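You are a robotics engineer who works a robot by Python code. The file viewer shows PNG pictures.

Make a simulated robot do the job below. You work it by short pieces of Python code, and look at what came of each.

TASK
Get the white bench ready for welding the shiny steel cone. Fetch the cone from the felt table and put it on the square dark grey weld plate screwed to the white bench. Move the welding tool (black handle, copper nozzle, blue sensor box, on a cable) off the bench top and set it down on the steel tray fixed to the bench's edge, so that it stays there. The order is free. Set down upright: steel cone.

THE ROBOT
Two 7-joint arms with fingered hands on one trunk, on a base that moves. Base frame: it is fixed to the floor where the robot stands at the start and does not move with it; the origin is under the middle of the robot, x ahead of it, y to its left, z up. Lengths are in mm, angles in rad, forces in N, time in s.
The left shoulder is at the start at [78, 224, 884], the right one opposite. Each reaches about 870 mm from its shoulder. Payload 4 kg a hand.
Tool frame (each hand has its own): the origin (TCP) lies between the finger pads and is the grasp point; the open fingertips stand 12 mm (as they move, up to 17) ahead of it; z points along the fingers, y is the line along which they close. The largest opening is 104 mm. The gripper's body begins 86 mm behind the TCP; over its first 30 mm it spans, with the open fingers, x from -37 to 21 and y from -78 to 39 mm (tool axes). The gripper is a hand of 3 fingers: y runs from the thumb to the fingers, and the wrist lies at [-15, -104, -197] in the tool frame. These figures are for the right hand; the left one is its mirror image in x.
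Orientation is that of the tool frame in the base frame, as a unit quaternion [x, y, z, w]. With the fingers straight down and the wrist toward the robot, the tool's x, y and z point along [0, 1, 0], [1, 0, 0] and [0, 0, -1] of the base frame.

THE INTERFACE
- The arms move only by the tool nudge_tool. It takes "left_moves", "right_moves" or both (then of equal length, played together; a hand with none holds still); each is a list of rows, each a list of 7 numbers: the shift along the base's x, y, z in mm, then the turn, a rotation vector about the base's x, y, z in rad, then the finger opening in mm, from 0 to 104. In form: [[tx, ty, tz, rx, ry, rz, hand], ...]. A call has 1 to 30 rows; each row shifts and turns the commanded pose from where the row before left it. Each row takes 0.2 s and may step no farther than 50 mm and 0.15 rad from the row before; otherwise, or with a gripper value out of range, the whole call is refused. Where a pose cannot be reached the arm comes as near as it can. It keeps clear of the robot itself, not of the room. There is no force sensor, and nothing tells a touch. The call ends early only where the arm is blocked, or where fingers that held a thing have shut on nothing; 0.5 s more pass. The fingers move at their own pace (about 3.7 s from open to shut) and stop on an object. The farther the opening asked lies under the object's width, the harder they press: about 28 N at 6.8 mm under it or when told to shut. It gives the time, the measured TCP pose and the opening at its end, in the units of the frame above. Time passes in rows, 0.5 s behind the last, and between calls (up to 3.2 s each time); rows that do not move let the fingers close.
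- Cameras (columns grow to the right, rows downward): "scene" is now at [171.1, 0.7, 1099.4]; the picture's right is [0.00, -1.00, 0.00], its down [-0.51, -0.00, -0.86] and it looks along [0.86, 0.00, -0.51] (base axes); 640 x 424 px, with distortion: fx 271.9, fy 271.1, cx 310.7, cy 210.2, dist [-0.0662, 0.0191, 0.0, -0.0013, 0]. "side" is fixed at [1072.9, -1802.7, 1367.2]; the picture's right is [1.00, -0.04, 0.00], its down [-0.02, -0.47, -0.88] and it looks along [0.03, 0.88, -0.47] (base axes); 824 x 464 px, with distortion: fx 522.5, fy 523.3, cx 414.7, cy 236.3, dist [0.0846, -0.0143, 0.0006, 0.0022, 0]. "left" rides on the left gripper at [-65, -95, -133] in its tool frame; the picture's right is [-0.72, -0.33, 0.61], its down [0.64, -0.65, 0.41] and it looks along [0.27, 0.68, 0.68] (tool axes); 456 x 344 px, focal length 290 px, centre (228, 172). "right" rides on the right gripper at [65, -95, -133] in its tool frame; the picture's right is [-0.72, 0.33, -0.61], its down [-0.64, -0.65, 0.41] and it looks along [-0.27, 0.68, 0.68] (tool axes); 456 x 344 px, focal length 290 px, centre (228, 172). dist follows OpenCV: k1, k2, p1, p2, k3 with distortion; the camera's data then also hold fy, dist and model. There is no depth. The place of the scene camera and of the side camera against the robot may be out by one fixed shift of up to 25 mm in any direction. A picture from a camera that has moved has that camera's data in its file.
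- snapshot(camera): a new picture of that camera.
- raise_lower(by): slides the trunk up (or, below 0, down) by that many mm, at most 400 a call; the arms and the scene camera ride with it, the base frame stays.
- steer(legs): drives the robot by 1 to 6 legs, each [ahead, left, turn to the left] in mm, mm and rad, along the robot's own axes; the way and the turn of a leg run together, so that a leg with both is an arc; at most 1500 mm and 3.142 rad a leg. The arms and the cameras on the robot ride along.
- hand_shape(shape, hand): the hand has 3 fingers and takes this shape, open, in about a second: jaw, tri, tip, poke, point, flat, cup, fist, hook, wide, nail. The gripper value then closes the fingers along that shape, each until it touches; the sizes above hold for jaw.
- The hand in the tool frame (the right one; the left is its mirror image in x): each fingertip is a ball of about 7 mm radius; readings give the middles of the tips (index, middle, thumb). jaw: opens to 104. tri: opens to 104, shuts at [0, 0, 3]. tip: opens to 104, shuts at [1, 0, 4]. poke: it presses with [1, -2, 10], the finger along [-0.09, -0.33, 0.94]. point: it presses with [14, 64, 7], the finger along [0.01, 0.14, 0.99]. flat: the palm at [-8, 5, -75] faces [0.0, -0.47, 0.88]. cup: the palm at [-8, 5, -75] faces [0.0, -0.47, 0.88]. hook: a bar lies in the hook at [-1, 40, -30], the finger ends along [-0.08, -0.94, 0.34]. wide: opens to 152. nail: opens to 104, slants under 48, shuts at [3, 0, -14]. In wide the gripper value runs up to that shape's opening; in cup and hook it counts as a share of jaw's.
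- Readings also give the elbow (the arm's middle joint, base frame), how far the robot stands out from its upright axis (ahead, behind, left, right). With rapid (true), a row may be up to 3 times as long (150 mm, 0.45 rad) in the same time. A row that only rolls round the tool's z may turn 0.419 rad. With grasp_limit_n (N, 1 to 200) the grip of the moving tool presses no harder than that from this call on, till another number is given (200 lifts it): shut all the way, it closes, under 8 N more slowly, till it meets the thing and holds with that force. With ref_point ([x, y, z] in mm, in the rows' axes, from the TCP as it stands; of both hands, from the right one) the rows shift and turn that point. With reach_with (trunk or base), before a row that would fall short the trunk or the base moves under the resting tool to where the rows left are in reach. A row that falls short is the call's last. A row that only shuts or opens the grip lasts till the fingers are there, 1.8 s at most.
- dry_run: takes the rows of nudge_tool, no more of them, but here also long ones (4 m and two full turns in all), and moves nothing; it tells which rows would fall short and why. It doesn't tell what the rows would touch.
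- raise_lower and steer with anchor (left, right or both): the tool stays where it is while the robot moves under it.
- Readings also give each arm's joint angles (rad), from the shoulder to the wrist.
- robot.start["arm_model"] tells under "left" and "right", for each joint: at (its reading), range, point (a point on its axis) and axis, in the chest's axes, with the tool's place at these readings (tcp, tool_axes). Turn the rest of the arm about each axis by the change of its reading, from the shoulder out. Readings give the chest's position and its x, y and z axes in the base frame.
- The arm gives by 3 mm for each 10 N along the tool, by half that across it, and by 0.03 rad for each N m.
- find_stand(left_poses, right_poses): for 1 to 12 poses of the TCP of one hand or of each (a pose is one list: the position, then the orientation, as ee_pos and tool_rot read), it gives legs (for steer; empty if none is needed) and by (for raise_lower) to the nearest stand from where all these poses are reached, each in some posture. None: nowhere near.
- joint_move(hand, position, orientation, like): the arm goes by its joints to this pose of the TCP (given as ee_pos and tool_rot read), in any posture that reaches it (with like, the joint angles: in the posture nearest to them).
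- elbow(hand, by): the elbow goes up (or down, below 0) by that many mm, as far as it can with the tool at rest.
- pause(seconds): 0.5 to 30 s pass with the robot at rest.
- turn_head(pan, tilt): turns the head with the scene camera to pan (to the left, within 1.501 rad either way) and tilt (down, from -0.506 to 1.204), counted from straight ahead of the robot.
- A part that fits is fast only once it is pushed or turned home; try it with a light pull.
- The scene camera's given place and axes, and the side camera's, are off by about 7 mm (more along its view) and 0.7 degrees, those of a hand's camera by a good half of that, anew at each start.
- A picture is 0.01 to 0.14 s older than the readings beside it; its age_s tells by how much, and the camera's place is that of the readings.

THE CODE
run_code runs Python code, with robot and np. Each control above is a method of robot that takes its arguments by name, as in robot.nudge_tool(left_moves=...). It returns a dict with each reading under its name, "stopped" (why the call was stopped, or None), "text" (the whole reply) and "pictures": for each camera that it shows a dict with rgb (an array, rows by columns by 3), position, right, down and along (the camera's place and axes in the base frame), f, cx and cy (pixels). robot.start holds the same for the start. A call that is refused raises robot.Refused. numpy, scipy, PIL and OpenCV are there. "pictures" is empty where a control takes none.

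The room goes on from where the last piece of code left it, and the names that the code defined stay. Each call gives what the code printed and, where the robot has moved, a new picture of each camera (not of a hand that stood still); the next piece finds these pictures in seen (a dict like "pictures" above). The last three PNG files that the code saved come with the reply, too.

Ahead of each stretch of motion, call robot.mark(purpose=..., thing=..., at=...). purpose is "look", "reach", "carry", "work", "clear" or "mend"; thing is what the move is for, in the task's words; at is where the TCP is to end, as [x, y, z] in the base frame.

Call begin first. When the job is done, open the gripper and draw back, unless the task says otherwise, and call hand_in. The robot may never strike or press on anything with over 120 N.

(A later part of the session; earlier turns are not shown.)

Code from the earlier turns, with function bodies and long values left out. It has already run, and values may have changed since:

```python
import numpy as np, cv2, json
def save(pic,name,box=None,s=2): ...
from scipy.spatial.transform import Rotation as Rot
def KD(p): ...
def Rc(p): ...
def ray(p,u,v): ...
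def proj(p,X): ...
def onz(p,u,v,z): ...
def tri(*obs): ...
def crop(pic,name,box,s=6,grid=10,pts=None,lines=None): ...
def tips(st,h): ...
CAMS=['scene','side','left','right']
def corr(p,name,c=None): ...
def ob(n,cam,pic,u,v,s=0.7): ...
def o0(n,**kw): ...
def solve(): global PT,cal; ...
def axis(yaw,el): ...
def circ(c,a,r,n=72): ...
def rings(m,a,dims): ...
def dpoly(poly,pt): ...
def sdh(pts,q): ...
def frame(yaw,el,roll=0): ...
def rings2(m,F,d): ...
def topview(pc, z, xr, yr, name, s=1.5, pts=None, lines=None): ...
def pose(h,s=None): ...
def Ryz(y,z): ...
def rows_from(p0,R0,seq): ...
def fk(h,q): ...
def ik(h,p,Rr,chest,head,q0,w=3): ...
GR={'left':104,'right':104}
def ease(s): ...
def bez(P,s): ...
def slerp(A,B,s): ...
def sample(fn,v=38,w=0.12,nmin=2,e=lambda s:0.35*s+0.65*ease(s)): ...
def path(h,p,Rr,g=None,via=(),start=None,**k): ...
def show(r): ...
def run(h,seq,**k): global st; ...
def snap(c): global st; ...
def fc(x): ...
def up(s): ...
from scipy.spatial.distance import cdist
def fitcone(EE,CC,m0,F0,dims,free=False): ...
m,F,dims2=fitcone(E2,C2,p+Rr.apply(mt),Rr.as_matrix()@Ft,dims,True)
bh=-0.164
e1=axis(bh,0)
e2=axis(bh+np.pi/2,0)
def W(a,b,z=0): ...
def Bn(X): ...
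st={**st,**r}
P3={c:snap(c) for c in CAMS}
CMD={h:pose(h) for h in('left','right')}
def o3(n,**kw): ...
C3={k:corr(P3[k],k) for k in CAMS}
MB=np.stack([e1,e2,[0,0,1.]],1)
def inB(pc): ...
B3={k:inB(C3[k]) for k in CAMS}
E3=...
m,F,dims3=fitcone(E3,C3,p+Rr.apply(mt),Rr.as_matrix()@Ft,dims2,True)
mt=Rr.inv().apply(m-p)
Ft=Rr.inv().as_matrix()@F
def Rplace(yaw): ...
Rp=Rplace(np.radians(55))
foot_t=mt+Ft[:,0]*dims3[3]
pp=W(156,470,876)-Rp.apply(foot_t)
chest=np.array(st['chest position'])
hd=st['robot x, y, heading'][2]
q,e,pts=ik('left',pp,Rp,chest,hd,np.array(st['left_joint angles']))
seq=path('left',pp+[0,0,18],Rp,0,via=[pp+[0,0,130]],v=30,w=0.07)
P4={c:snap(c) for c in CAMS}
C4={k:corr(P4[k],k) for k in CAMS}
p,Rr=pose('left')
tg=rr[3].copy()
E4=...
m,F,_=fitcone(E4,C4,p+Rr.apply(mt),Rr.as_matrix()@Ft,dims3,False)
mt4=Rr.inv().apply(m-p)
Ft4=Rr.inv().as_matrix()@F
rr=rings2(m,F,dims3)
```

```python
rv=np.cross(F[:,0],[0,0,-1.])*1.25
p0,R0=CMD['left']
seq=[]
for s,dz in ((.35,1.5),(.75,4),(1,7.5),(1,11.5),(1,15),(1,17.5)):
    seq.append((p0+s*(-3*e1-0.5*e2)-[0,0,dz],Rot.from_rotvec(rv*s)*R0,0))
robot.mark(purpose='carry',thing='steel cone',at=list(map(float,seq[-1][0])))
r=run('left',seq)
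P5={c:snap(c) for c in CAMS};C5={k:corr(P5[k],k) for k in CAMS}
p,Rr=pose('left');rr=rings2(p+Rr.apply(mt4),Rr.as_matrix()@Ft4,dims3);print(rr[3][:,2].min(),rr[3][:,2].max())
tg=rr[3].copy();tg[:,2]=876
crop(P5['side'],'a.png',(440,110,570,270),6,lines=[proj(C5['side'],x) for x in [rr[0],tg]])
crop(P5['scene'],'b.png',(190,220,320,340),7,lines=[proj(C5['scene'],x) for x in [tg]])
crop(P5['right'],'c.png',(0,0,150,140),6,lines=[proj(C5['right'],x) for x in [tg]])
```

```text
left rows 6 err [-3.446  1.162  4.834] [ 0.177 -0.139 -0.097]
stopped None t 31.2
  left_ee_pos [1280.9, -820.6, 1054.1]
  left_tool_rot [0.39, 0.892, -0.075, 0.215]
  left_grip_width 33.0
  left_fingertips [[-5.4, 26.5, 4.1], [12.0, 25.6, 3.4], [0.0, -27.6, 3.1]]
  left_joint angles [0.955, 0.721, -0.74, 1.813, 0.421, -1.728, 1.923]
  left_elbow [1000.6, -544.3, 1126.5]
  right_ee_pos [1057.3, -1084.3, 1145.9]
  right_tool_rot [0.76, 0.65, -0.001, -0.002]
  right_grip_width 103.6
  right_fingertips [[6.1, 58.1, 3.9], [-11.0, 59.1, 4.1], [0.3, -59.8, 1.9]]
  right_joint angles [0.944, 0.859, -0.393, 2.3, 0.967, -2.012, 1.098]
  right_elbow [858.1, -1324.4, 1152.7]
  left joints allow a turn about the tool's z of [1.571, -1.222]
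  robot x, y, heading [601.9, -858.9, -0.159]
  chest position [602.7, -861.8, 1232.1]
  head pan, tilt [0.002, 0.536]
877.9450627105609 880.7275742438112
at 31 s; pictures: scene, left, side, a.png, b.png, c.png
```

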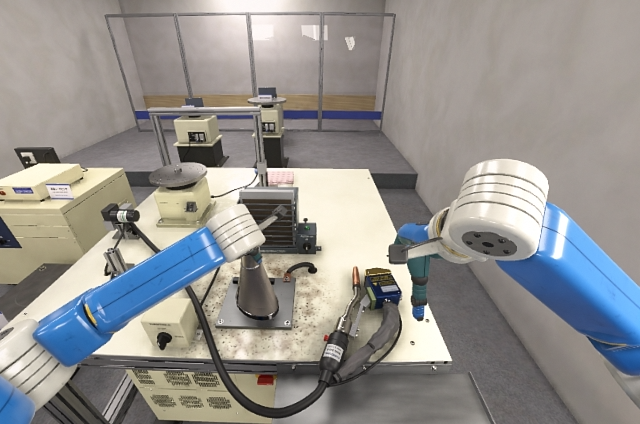

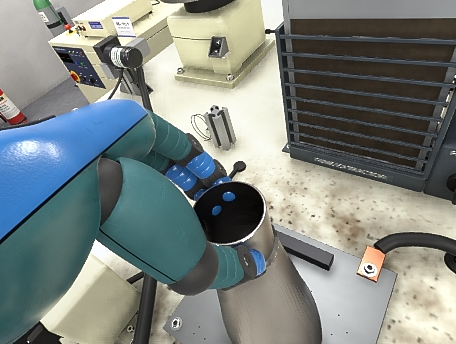

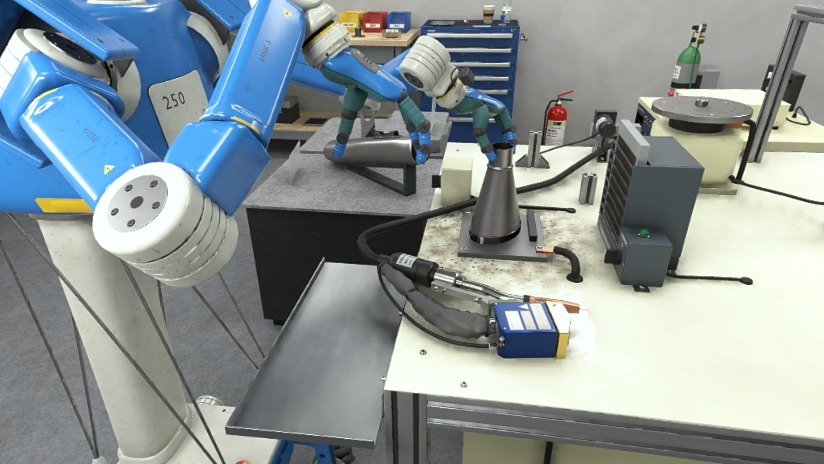

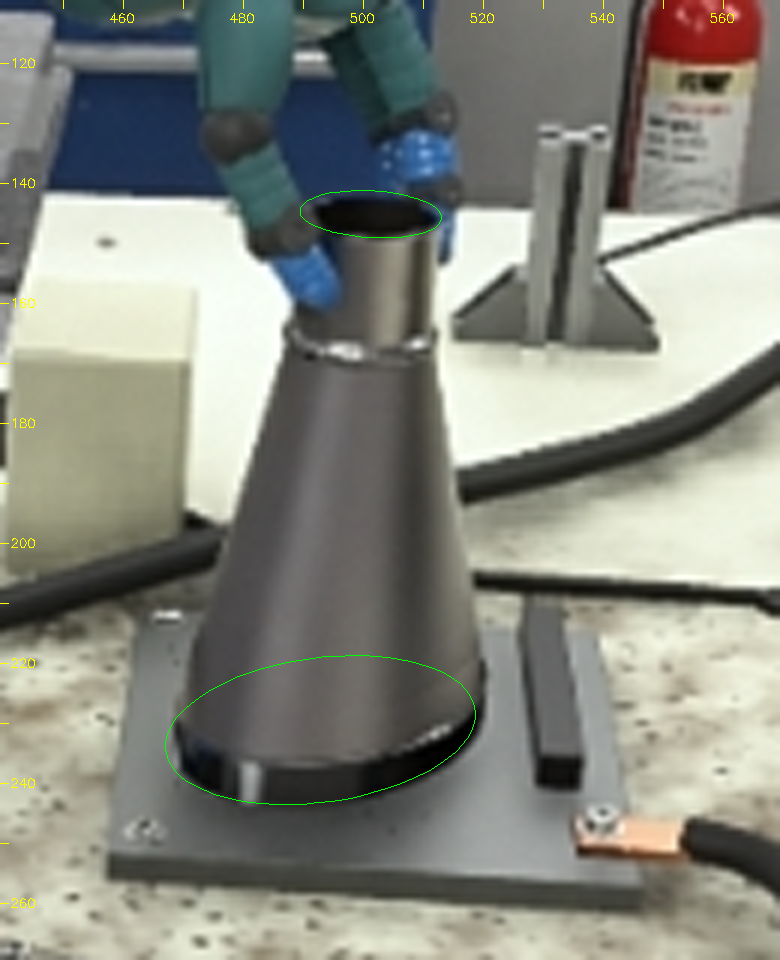

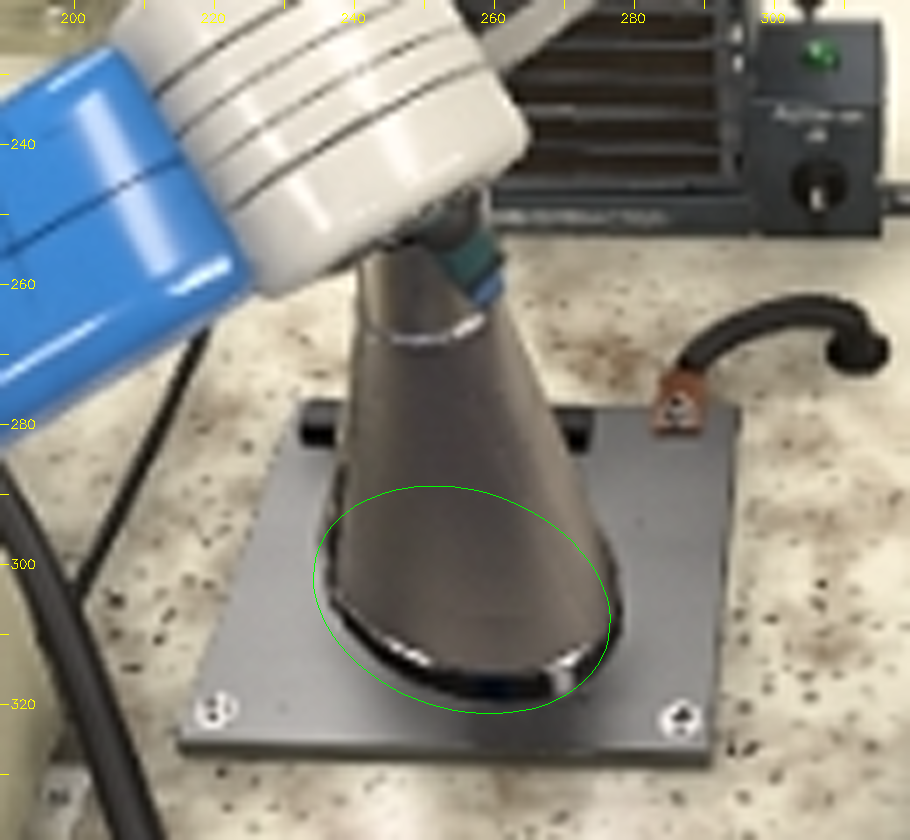

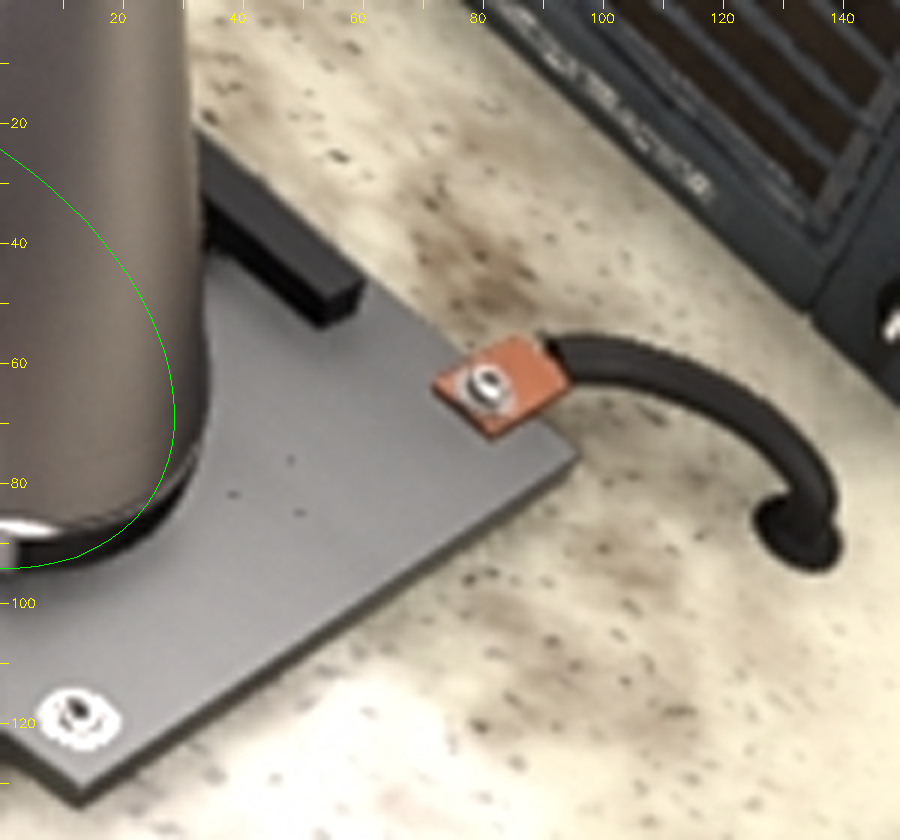

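```python
def Rb(yaw,tilt):
    # y along bench yaw; fingers lean toward (yaw-90deg) by tilt
    y=axis(bh+np.radians(yaw),0);f=axis(bh+np.radians(yaw-90),0);t=np.radians(tilt)
    return Ryz(y,f*np.sin(t)+np.array([0,0,-np.cos(t)]))
RL=Rb(78,22);RR=Rb(92,25)
pL=W(80.5,240.5,889.5)-RL.apply([0,0,3]);pR=W(226,152,882)-RR.apply([0,0,2])
dy=np.radians(-68)
key={'button':(43,298),'nozzle':(290,193),'wire':(298,192),'boxcorner':(160,83),'boxfront':(252,100),'boot':(-55,297),'thin':(60,110),'nozF':(227,208),'clampF':(85,264)}
Z=Rot.from_euler('z',dy)
piv=W(140,200,864)
def moved(X,Zr,pv): return Zr.apply(X-piv)+pv
tmp={k:Bn(moved(W(*v,864),Z,piv)) for k,v in key.items()}
piv2=piv+e1*(-33-tmp['button'][0])+e2*(-22-tmp['wire'][1])+[0,0,815-864]
for k,v in key.items(): print(k,Bn(moved(W(*v,864),Z,piv2)))
print(Bn(piv2))
chest=np.array(st['chest position'])
for h,pp_,RR_ in(('left',pL,RL),('right',pR,RR)):
    q=np.array(st[h+'_joint angles'])
    for s in (0,.5,1):
        Zs=Rot.from_euler('z',dy*s)
        q,e,pts=ik(h,moved(pp_,Zs,piv+(piv2-piv)*s),Zs*RR_,chest,hd,q);print(h,s,q,round(e,1),Bn(pts[3]),Bn(pts[5]))
def both(n=6):
    out={}
    for h,pp_,RR_,g in(('left',pL,RL,75),('right',pR,RR,104)):
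        seq=[(CMD[h][0]+[0,0,50*(h=='left')],CMD[h][1],g),(pp_+[0,0,70],RR_,g),(pp_,RR_,g)]
        for s in np.linspace(0,1,n+1)[1:]:
            Zs=Rot.from_euler('z',dy*s);pv=piv+(piv2-piv)*s;pv[2]=884
            seq.append((moved(pp_,Zs,pv),Zs*RR_,g))
        seq.append((moved(pp_,Z,piv2),Z*RR_,g))
        out[h+'_moves']=rows_from(*CMD[h],seq)
    return out
print(robot.dry_run(**both())['text'])
```

```text
button [-33.   254.14 815.  ]
nozzle [-37.826 -14.208 815.   ]
wire [-35.757 -22.    815.   ]
boxcorner [-188.516   65.119  815.   ]
boxfront [-138.29   -13.813  815.   ]
boot [-70.639 344.63  815.   ]
thin [-200.942  167.952  815.   ]
nozF [-47.519  49.824 815.   ]
clampF [-48.791 202.462 815.   ]
[-87.527 127.492 815.   ]
left 0 [ 1.032 -0.085 -1.008  1.076  0.156 -1.941  2.518] 0.1 [-172.139  444.363 1073.413] [ -28.378  156.896 1069.443]
left 0.5 [ 0.881  0.194 -1.243  1.666  0.155 -1.796  2.292] 0.0 [-179.671  540.607 1038.169] [-137.456  222.028 1044.917]
left 1 [ 0.87   0.343 -1.412  1.884  0.155 -1.442  2.03 ] 0.0 [-181.005  587.925 1041.878] [-190.64   267.351 1020.441]
right 0 [ 0.892  0.439 -0.333  0.804  1.285 -1.177 -1.714] 0.4 [-160.643   11.993 1081.392] [ 158.8     45.373 1069.171]
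right 0.5 [ 0.194  0.417 -0.057  1.808  0.664 -1.214 -0.937] 0.1 [-347.12   -29.994  951.38 ] [ -44.386   24.675 1044.49 ]
right 1 [-0.355  0.149 -0.009  2.306  0.081 -1.202 -0.544] 0.1 [-531.313   49.325  926.37 ] [-223.846   51.734 1019.989]
every row is in reach
left fingertips at the last pose, as now bent (base frame): [[1040.0, -1056.0, 841.0], [1039.0, -1042.0, 835.0], [986.0, -1052.0, 840.0]]
right fingertips at the last pose, as now bent (base frame): [[1015.0, -1193.0, 832.0], [1020.0, -1208.0, 838.0], [903.0, -1227.0, 835.0]]
at 31 s; pictures: scene, side
```

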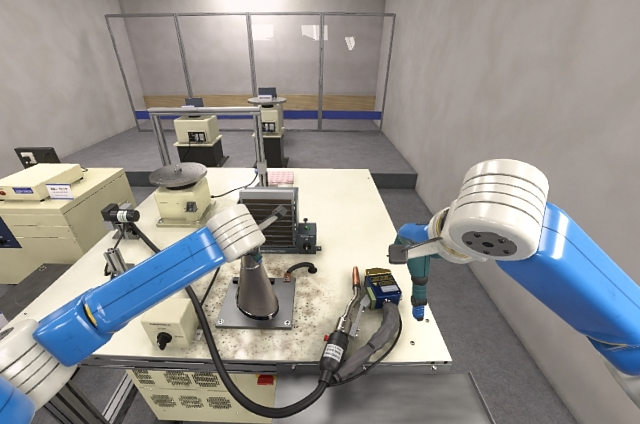

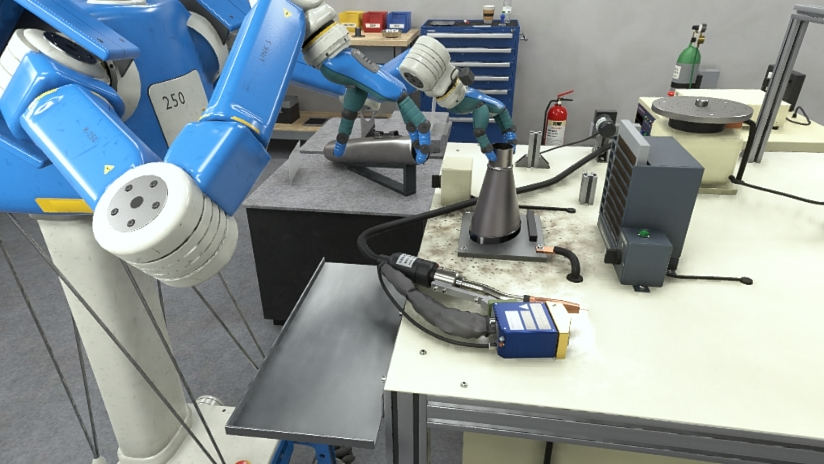

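```python
p0,R0=CMD['left']
pc=p0+[0,0,35]-R0.apply([0,0,22])
robot.mark(purpose='clear',thing='steel cone',at=list(map(float,pc)))
r=run('left',[(p0,R0,76)]+path('left',pc,R0,76,v=24))
```

```text
left rows 4 err [-1.929 -0.723  0.019] [ 0.161 -0.106  0.05 ]
stopped None t 33.4
  left_ee_pos [1275.3, -815.8, 1104.0]
  left_tool_rot [0.389, 0.893, -0.075, 0.215]
  left_grip_width 76.8
  left_fingertips [[-6.1, 45.3, 4.2], [10.5, 45.9, 4.3], [0.1, -46.4, 2.8]]
  left_joint angles [1.03, 0.759, -0.688, 1.85, 0.51, -1.812, 1.897]
  left_elbow [1006.1, -540.6, 1152.0]
  right_ee_pos [1057.7, -1084.2, 1145.8]
  right_tool_rot [0.76, 0.65, -0.001, -0.002]
  right_grip_width 103.6
  right_fingertips [[6.1, 58.1, 3.9], [-11.0, 59.1, 4.1], [0.3, -59.8, 1.9]]
  right_joint angles [0.946, 0.859, -0.393, 2.297, 0.969, -2.014, 1.098]
  right_elbow [859.1, -1326.3, 1154.6]
  left joints allow a turn about the tool's z of [1.571, -1.222]
  robot x, y, heading [601.9, -858.9, -0.159]
  chest position [602.8, -861.5, 1231.7]
  head pan, tilt [0.002, 0.536]
at 33 s; pictures: scene, left, side
```

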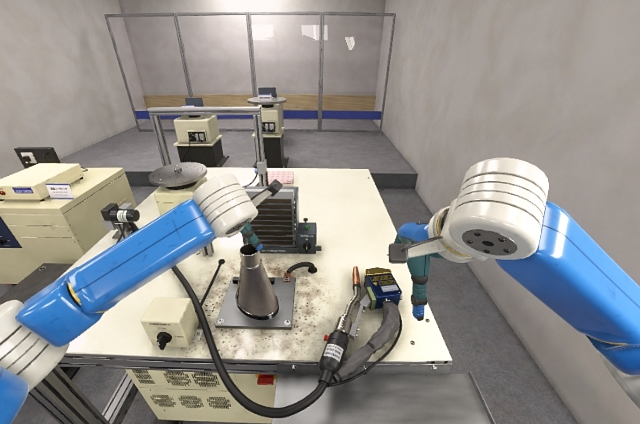

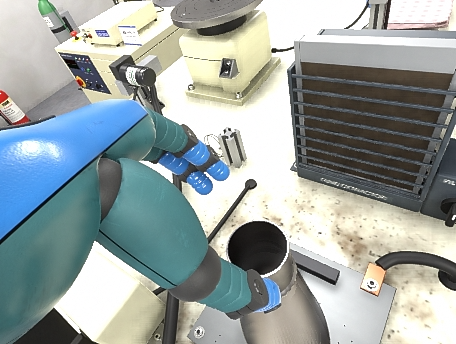

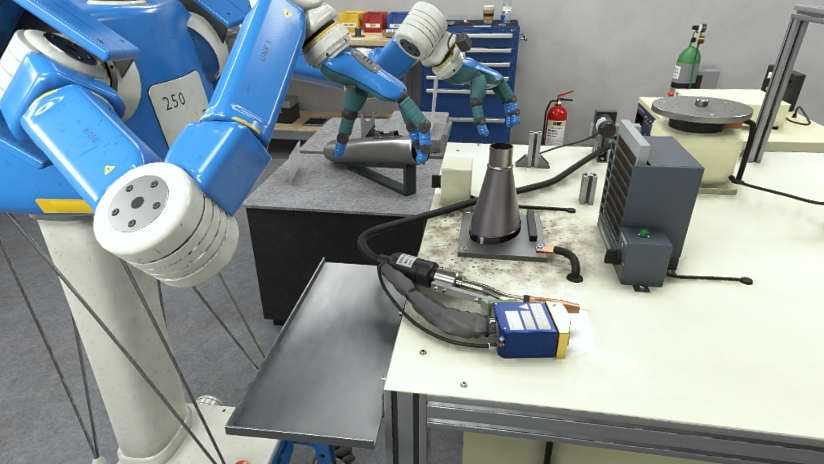

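```python
P6={c:snap(c) for c in CAMS}
RL0=Rb(74,20);fL=axis(bh+np.radians(74-90),0)
RL=Rot.from_rotvec(-fL*np.radians(8))*RL0
print('y',MB.T@RL.apply([0,1,0]))
pL=W(81,239.5,886)-RL.apply([1,0,3]);RR=Rb(92,25);pR=W(226,152,882)-RR.apply([-1,0,2])
CMD['right']=pose('right')
preL=pL+[0,0,60];preR=pR+[0,0,65]
def sample2(fl,fr,v=38,w=0.12,e=lambda s:0.35*s+0.65*ease(s),nmin=2):
    n=max(len(sample(fl,v,w,e=e,nmin=nmin)),len(sample(fr,v,w,e=e,nmin=nmin)))
    return [fl(e(i/n)) for i in range(1,n+1)],[fr(e(i/n)) for i in range(1,n+1)]
l0,r0=CMD['left'],CMD['right']
fl=lambda s:(bez([l0[0],W(90,330,1130),preL+[0,0,120],preL],s**1.5),slerp(l0[1],RL,s**1.5),76)
fr=lambda s:(bez([r0[0],W(190,120,1090),preR],s),slerp(r0[1],RR,s),138)
sl,sr=sample2(fl,fr,w=0.13);print(len(sl))
def body(h,p,Rr,pts):
    sx=1 if h=='right' else -1;o=[]
    for t in np.linspace(0,1,8): o.append([*(pts[3]+(pts[5]-pts[3])*t),55]);o.append([*(pts[1]+(pts[3]-pts[1])*t),60])
    for x,y,z,r in((65,-95,-133,25),(-15,-70,-150,42),(-8,-35,-110,32),(-5,15,-80,32),(0,55,-35,20),(0,55,0,18),(0,-55,-50,18),(0,-55,0,12)): o.append([*(p+Rr.apply([sx*x,y,z])),r])
    return np.array(o)
coneS=np.array([[*W(156,470,z),r] for z,r in((885,66),(920,58),(960,44),(1000,30),(1045,26))])
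gap=lambda A,Bb:(cdist(A[:,:3],Bb[:,:3])-A[:,3:]-Bb[:,3]).min()
def check(sl,sr):
    ql,qr=np.array(st['left_joint angles']),np.array(st['right_joint angles']);g=[]
    for a,b in zip(sl,sr):
        ql,el,pl=ik('left',a[0],a[1],chest,hd,ql,w=8);qr,er,pr=ik('right',b[0],b[1],chest,hd,qr,w=8)
        A,Bb=body('left',a[0],a[1],pl),body('right',b[0],b[1],pr);g.append([gap(A,Bb),gap(A,coneS),el,er])
    print(np.round(np.array(g).T));print(ql,qr,Bn(pl[3]),Bn(pr[3]))
check(sl+[(pL,RL,76)],sr+[(pR,RR,138)])
cap=lambda s:[(a,b,min(g,104)) for a,b,g in s]
print(robot.dry_run(left_moves=rows_from(*l0,sl+[(pL,RL,76)]),right_moves=rows_from(*r0,cap(sr+[(pR,RR,104)])))['text'])
```

```text
y [ 0.273  0.952 -0.139]
17
[[163. 160. 154. 147. 140. 129. 119. 113. 101.  88.  77.  69.  65.  62.  58.  57.  57.  55.]
 [ 36.  33.  29.  24.  21.  24.  32.  47.  63.  81.  98. 112. 120. 120. 117. 114. 112. 100.]
 [  0.   0.   0.   0.   0.   0.   0.   0.   0.   0.   0.   0.   0.   0.   0.   0.   0.   0.]
 [  0.   0.   0.   0.   0.   0.   0.   0.   0.   0.   0.   0.   0.   0.   0.   0.   0.   0.]]
[ 1.2    0.1   -1.257  1.195  0.639 -1.769  2.685] [ 0.933  0.533 -0.583  0.813  1.518 -1.075 -1.693] [-135.109  484.352 1121.228] [-157.632   -7.177 1098.525]
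every row is in reach
left fingertips at the last pose, as now bent (base frame): [[1198.0, -998.0, 881.0], [1184.0, -991.0, 875.0], [1154.0, -1077.0, 893.0]]
right fingertips at the last pose, as now bent (base frame): [[1304.0, -1089.0, 880.0], [1320.0, -1090.0, 886.0], [1294.0, -1206.0, 883.0]]
at 33 s; pictures: scene, side
```

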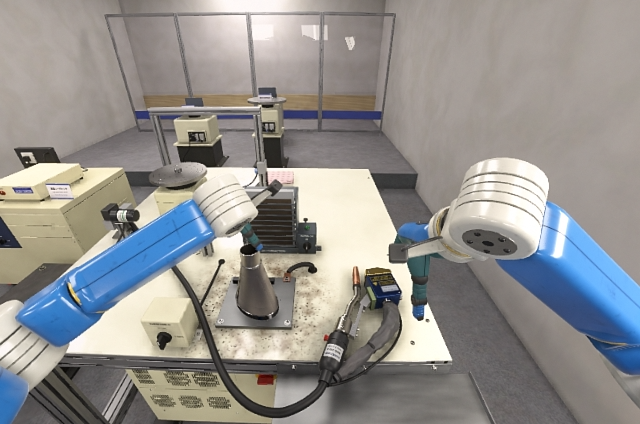

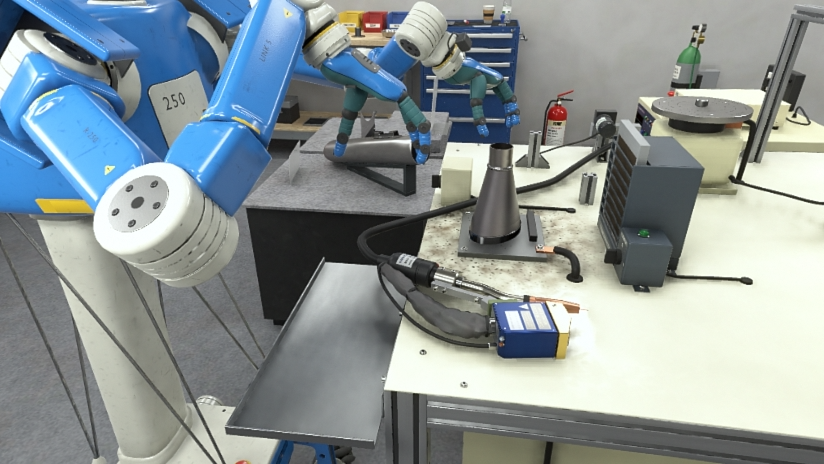

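```python
def run2(sl,sr,**k):
    global st
    assert len(sl)==len(sr)<=30
    r=robot.nudge_tool(left_moves=rows_from(*CMD['left'],sl),right_moves=rows_from(*CMD['right'],sr),**k);st={**st,**r}
    for h,s in(('left',sl),('right',sr)):
        CMD[h]=(np.array(s[-1][0]),s[-1][1]);GR[h]=s[-1][2];p,Rr=pose(h)
        print(h,'err',MB.T@(p-CMD[h][0]),np.degrees((Rr*CMD[h][1].inv()).as_rotvec()),'tips',Bn(tips(st,h)).round(1).tolist())
    if r['stopped']: print(r['text'])
    show(r);return r
robot.mark(purpose='reach',thing='welding tool',at=list(map(float,pR)))
r=robot.hand_shape(shape='wide',hand='right');st={**st,**r};print(r['right_ee_pos'],r['right_grip_width'],r['right_fingertips'])
r=run2(sl,sr)
```

```text
[1057.6, -1084.3, 1145.8] 150.6 [[6.2, 81.7, -14.4], [-10.9, 81.1, -11.3], [1.5, -83.6, -14.2]]
left err [-1.98   2.007  0.97 ] [ 0.127 -0.171 -0.174] tips [[98.4, 282.8, 942.1], [83.4, 287.0, 936.3], [67.0, 197.2, 953.8]]
right err [-0.953 -0.652  1.31 ] [ 0.366 -0.256 -0.152] tips [[212.8, 226.3, 955.9], [227.6, 227.6, 961.0], [221.9, 74.4, 956.2]]
stopped None t 38.9
  left_ee_pos [1173.5, -1034.2, 950.1]
  left_tool_rot [0.206, 0.961, -0.104, 0.155]
  left_grip_width 76.8
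  left_fingertips [[-6.1, 45.3, 4.2], [10.5, 45.9, 4.3], [0.1, -46.4, 2.8]]
  left_joint angles [1.356, 0.185, -1.293, 1.323, 0.827, -1.831, 2.749]
  left_elbow [1023.1, -750.7, 1171.1]
  right_ee_pos [1301.0, -1147.2, 949.7]
  right_tool_rot [0.065, 0.974, -0.011, 0.218]
  right_grip_width 138.2
  right_fingertips [[4.9, 75.4, -8.6], [-10.7, 76.2, -6.9], [0.5, -76.8, -8.0]]
  right_joint angles [0.969, 0.637, -0.593, 0.99, 1.532, -1.138, -1.531]
  right_elbow [893.8, -1265.6, 1120.2]
  left joints allow a turn about the tool's z of [6.283, -0.524]
  right joints allow a turn about the tool's z of [1.571, -0.698]
  robot x, y, heading [601.9, -858.9, -0.159]
  chest position [603.3, -863.9, 1230.7]
  head pan, tilt [0.002, 0.536]
at 39 s; pictures: scene, right, left, side
```

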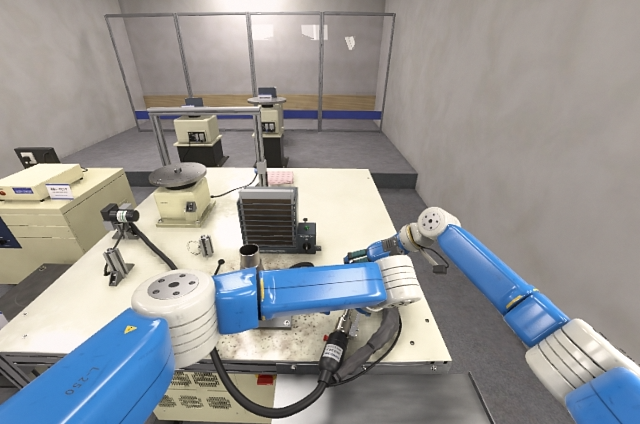

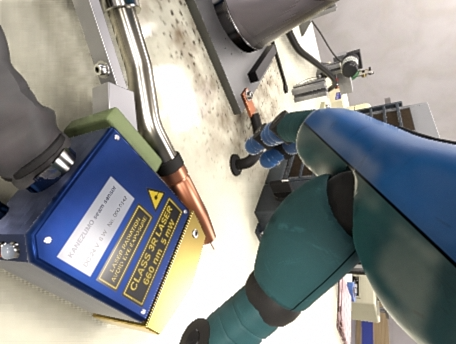

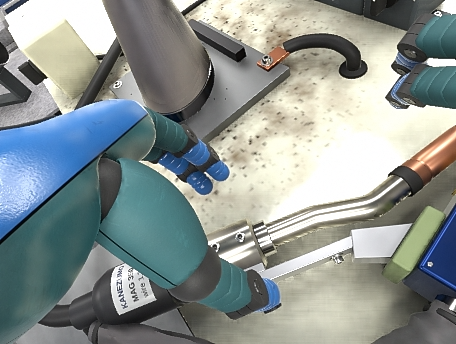

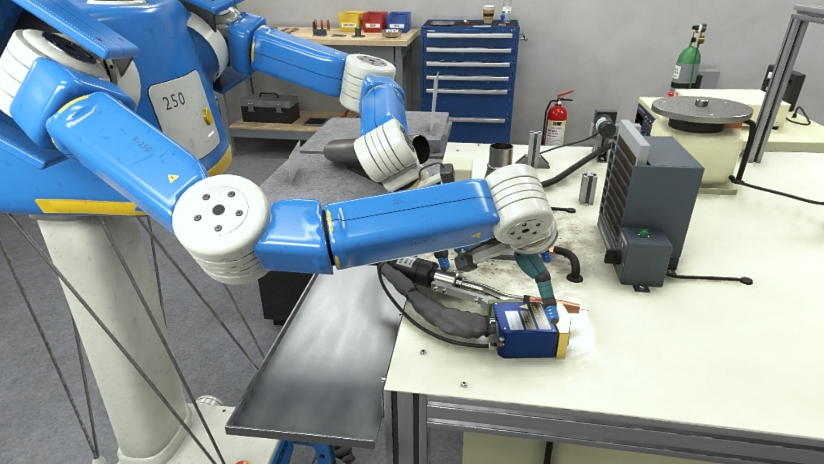

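```python
P7={c:snap(c) for c in CAMS};C7={k:corr(P7[k],k) for k in CAMS};B7={k:inB(C7[k]) for k in CAMS}
kp=np.array([PT[k] for k in('bxFL','bxFR','bxRL','bxRR','gold','noz','brk1','brk2','brk3','plBR','boltL')])
T7=np.vstack([tips(st,'left'),tips(st,'right')])
crop(P7['right'],'a.png',(0,0,300,344),3.5,pts=proj(C7['right'],np.vstack([kp,T7[3:]])))
crop(P7['left'],'b.png',(150,30,456,344),4,pts=proj(C7['left'],np.vstack([kp,T7])))
crop(P7['side'],'c.png',(400,230,600,370),6,pts=proj(C7['side'],np.vstack([T7])))
```

```text
at 39 s; pictures: a.png, b.png, c.png
```

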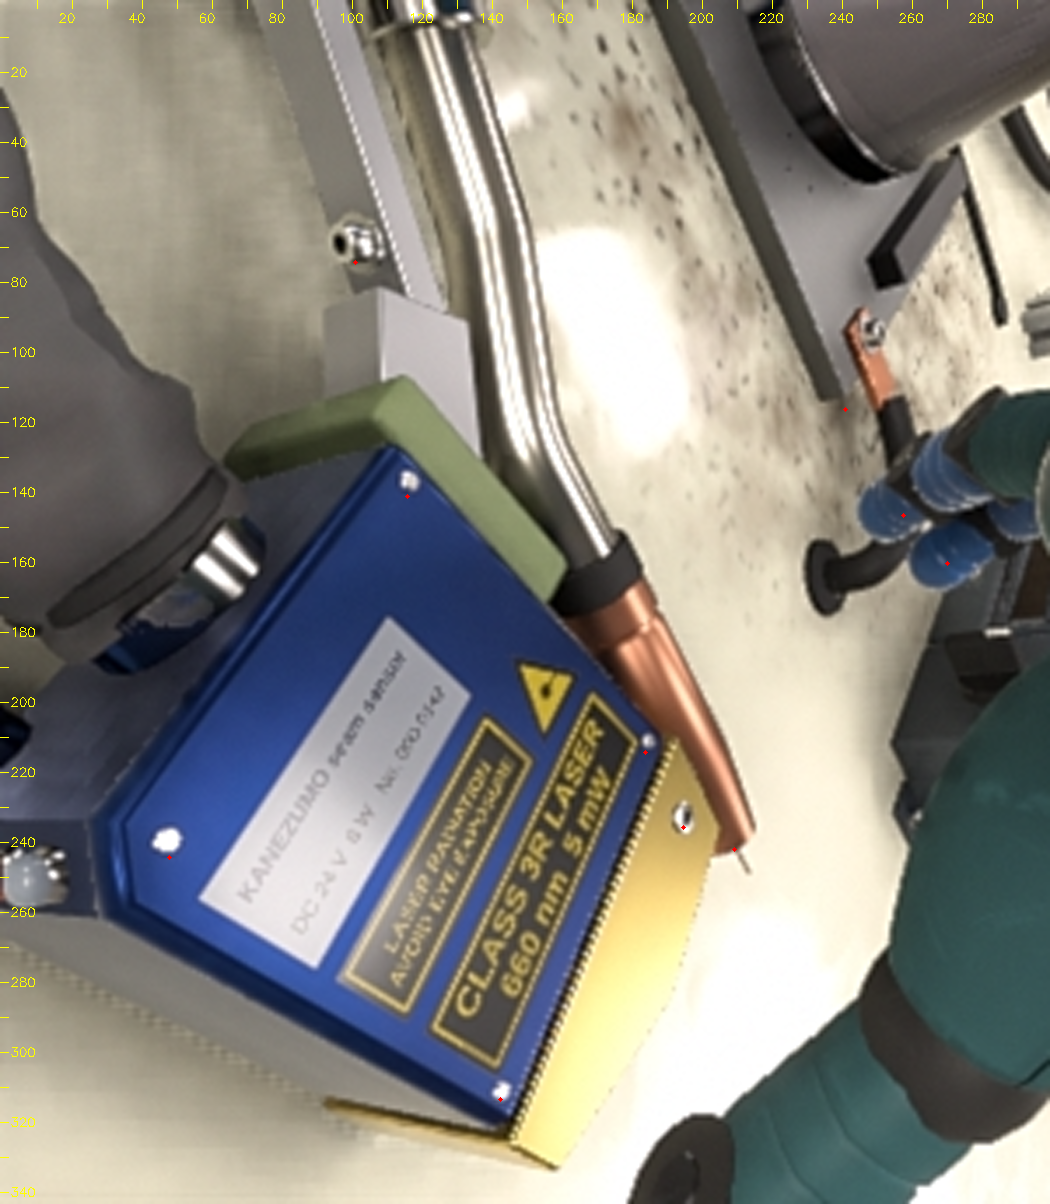

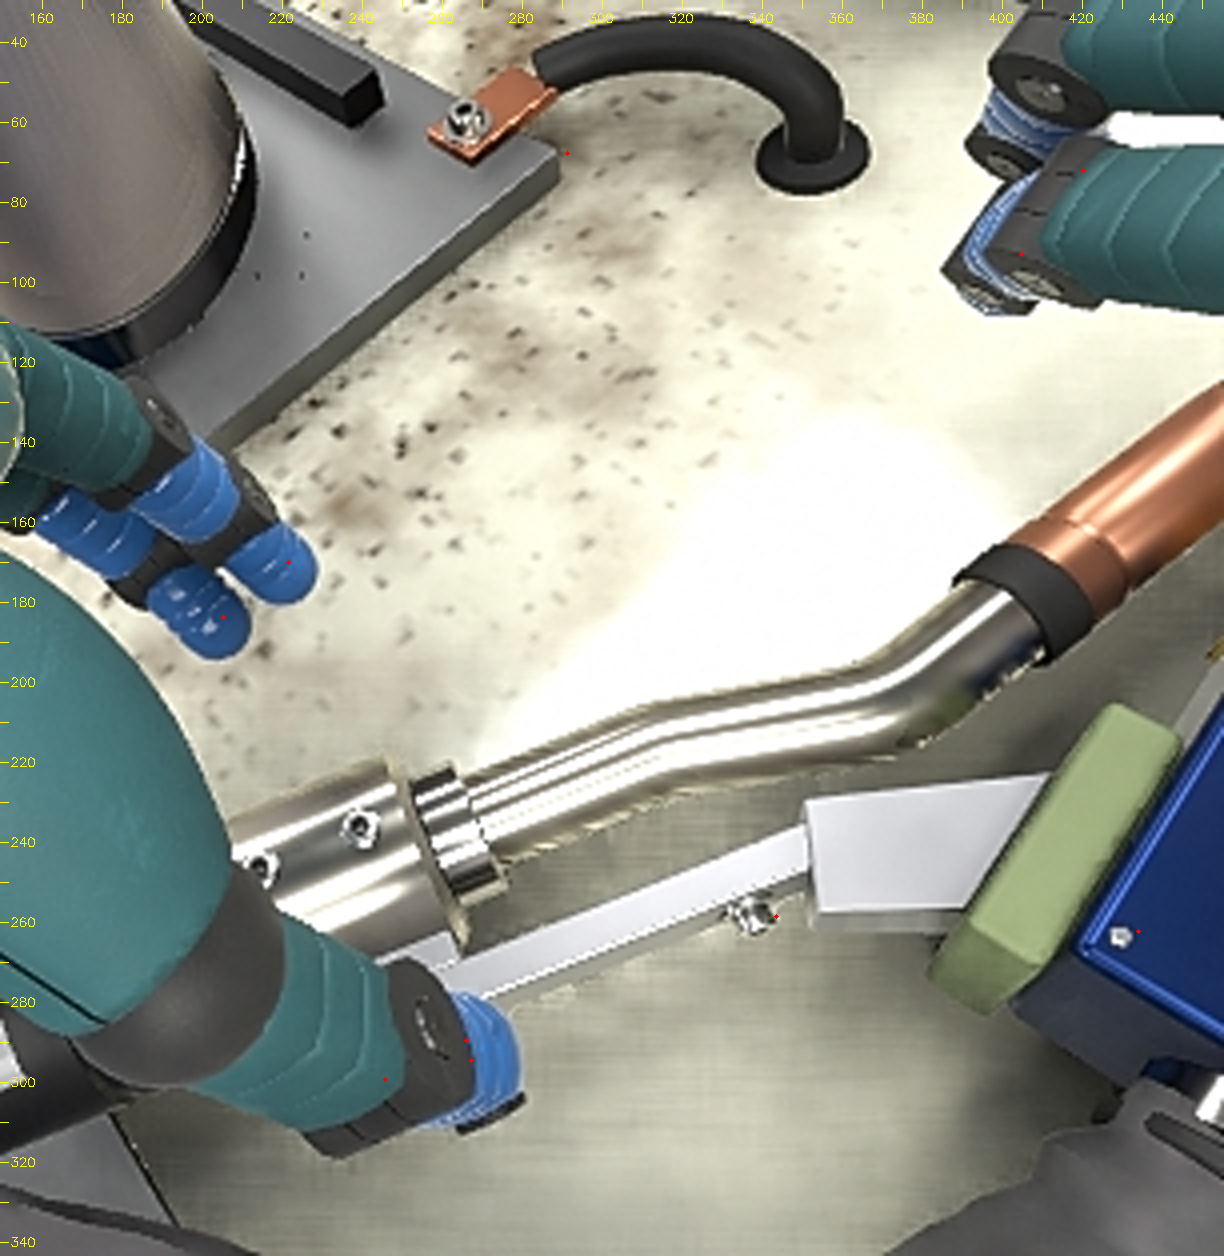

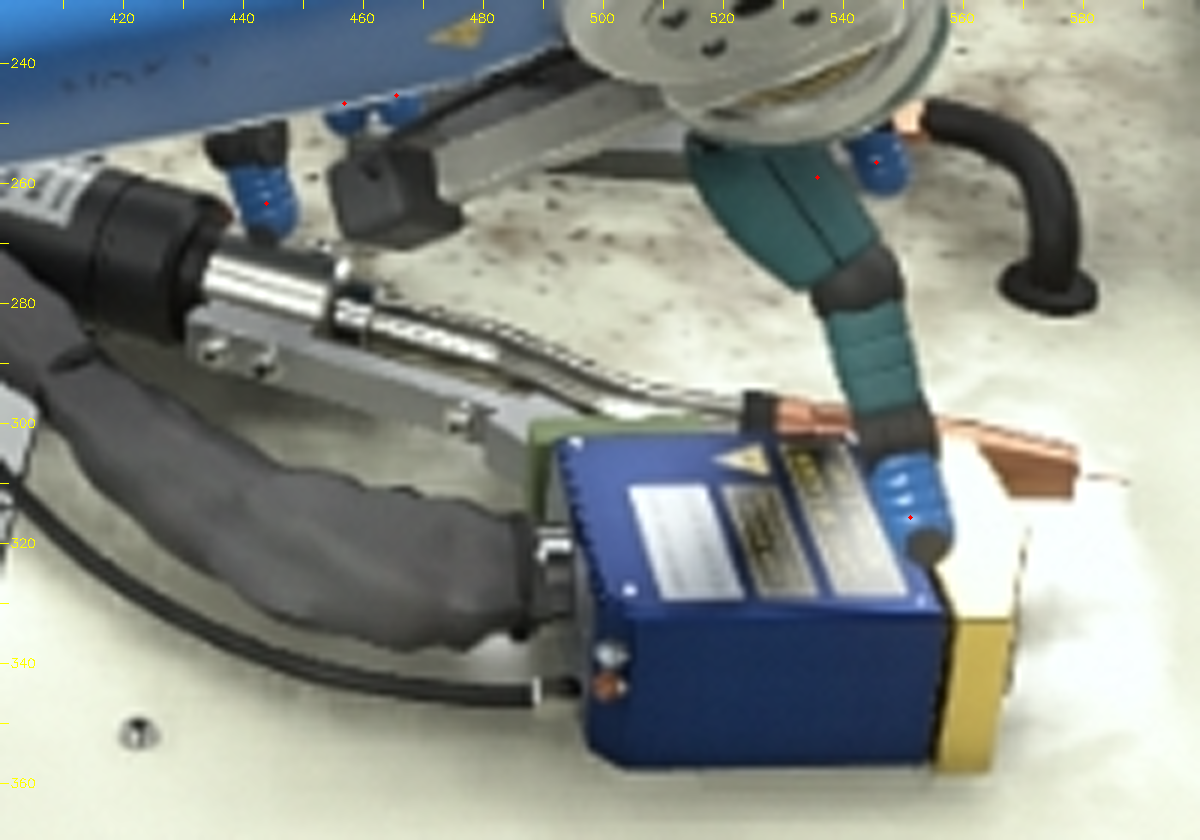

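```python
s1=tri((B7['left'],239.7,236.5),(B3['right'],103.3,184.3));s2=tri((B7['left'],214.5,246),(B3['right'],89.7,191.5));print(s1,s2,onz(B7['left'],257,243,889),onz(B7['left'],272,278,896))
gL=pL+[0,0,-1.0]-1.5*e2+0.5*e1;gR=pR+[0,0,-2]+1.0*e2
robot.mark(purpose='reach',thing='welding tool',at=list(map(float,gR)))
l0,r0=CMD['left'],CMD['right']
sl,sr=sample2(lambda s:(l0[0]+(gL-l0[0])*s,RL,70),lambda s:(r0[0]+(gR-r0[0])*s,RR,132),v=18)
sl+=[(gL,RL,70),(gL,RL,0),(gL,RL,0),(gL,RL,0)];sr+=[(gR,RR,132),(gR,RR,0),(gR,RR,0),(gR,RR,0)]
r=run2(sl,sr)
```

```text
(array([ 76.921, 246.131, 916.258]), [0.5, 0.5]) (array([ 58.451, 253.087, 916.056]), [1.3, 1.3]) [ 84.784 244.304 889.   ] [ 75.369 215.385 896.   ]
left err [-4.111  0.501  0.77 ] [ 0.046 -0.068 -0.337] tips [[92.3, 264.8, 883.4], [77.1, 267.0, 878.2], [70.1, 210.8, 889.7]]
right err [-1.514 -3.164  8.91 ] [-0.001 -0.344 -0.113] tips [[214.0, 217.3, 889.9], [231.4, 213.6, 894.0], [223.9, 75.3, 898.6]]
stopped None t 42.8
  left_ee_pos [1171.4, -1036.9, 888.9]
  left_tool_rot [0.207, 0.96, -0.105, 0.154]
  left_grip_width 40.2
  left_fingertips [[-6.1, 29.5, 3.8], [10.1, 28.0, 3.7], [0.3, -28.9, 3.3]]
  left_joint angles [1.29, 0.134, -1.374, 1.223, 0.782, -1.719, 2.766]
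  left_elbow [1012.6, -756.5, 1143.6]
  right_ee_pos [1300.2, -1148.6, 890.3]
  right_tool_rot [0.064, 0.974, -0.014, 0.219]
  right_grip_width 125.5
  right_fingertips [[6.1, 67.8, -2.4], [-11.3, 63.5, 1.3], [-2.4, -74.5, -8.1]]
  right_joint angles [0.929, 0.562, -0.593, 0.866, 1.522, -1.075, -1.656]
  right_elbow [894.2, -1246.2, 1102.6]
  left joints allow a turn about the tool's z of [6.283, -0.873]
  right joints allow a turn about the tool's z of [1.571, -0.524]
  robot x, y, heading [601.9, -858.9, -0.159]
  chest position [600.3, -863.4, 1229.9]
  head pan, tilt [0.002, 0.536]
at 43 s; pictures: scene, right, left, side
```

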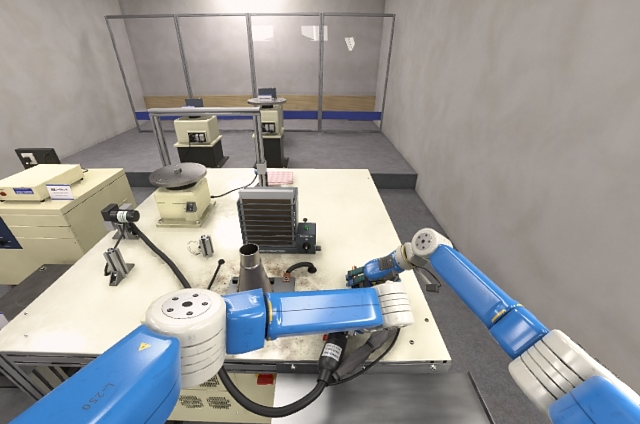

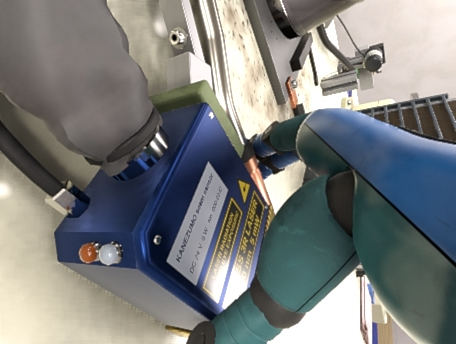

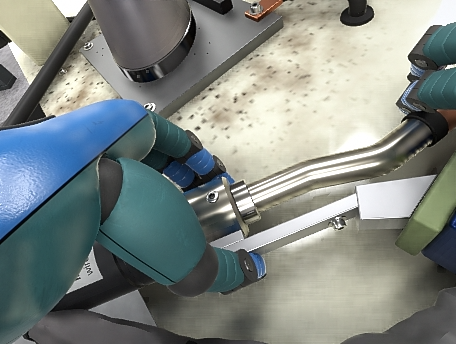

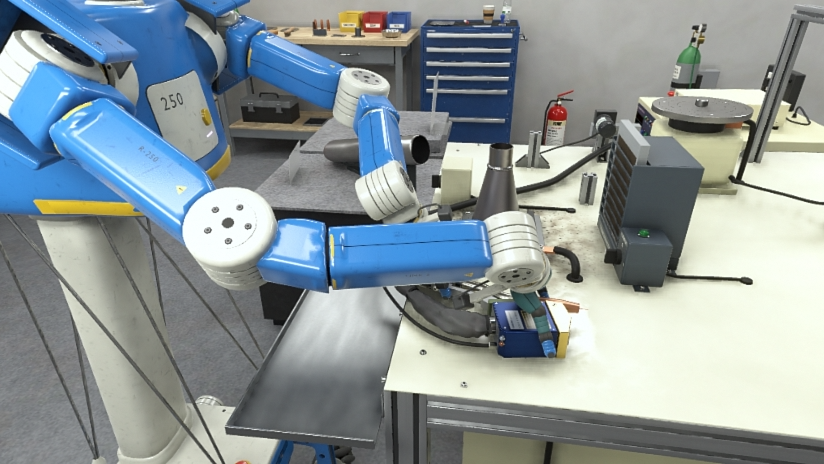

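```python
P8={c:snap(c) for c in CAMS};C8={k:corr(P8[k],k) for k in CAMS};B8={k:inB(C8[k]) for k in CAMS}
print(st['right_fingertips'],st['right_grip_width'],st['right_ee_pos'],st['left_grip_width'])
T8=np.vstack([tips(st,'left'),tips(st,'right')])
crop(P8['right'],'a.png',(100,80,340,344),4.5,pts=proj(C8['right'],np.vstack([kp,T8[3:]])))
crop(P8['left'],'b.png',(150,0,456,314),4,pts=proj(C8['left'],np.vstack([kp,T8])))
crop(P8['side'],'c.png',(470,270,600,370),9,pts=proj(C8['side'],np.vstack([kp[:6],T8[3:]])))
```

```text
[[6.1, 67.8, -2.4], [-11.3, 63.5, 1.3], [-2.4, -74.5, -8.1]] 125.5 [1300.2, -1148.6, 890.3] 40.2
at 43 s; pictures: a.png, b.png, c.png
```

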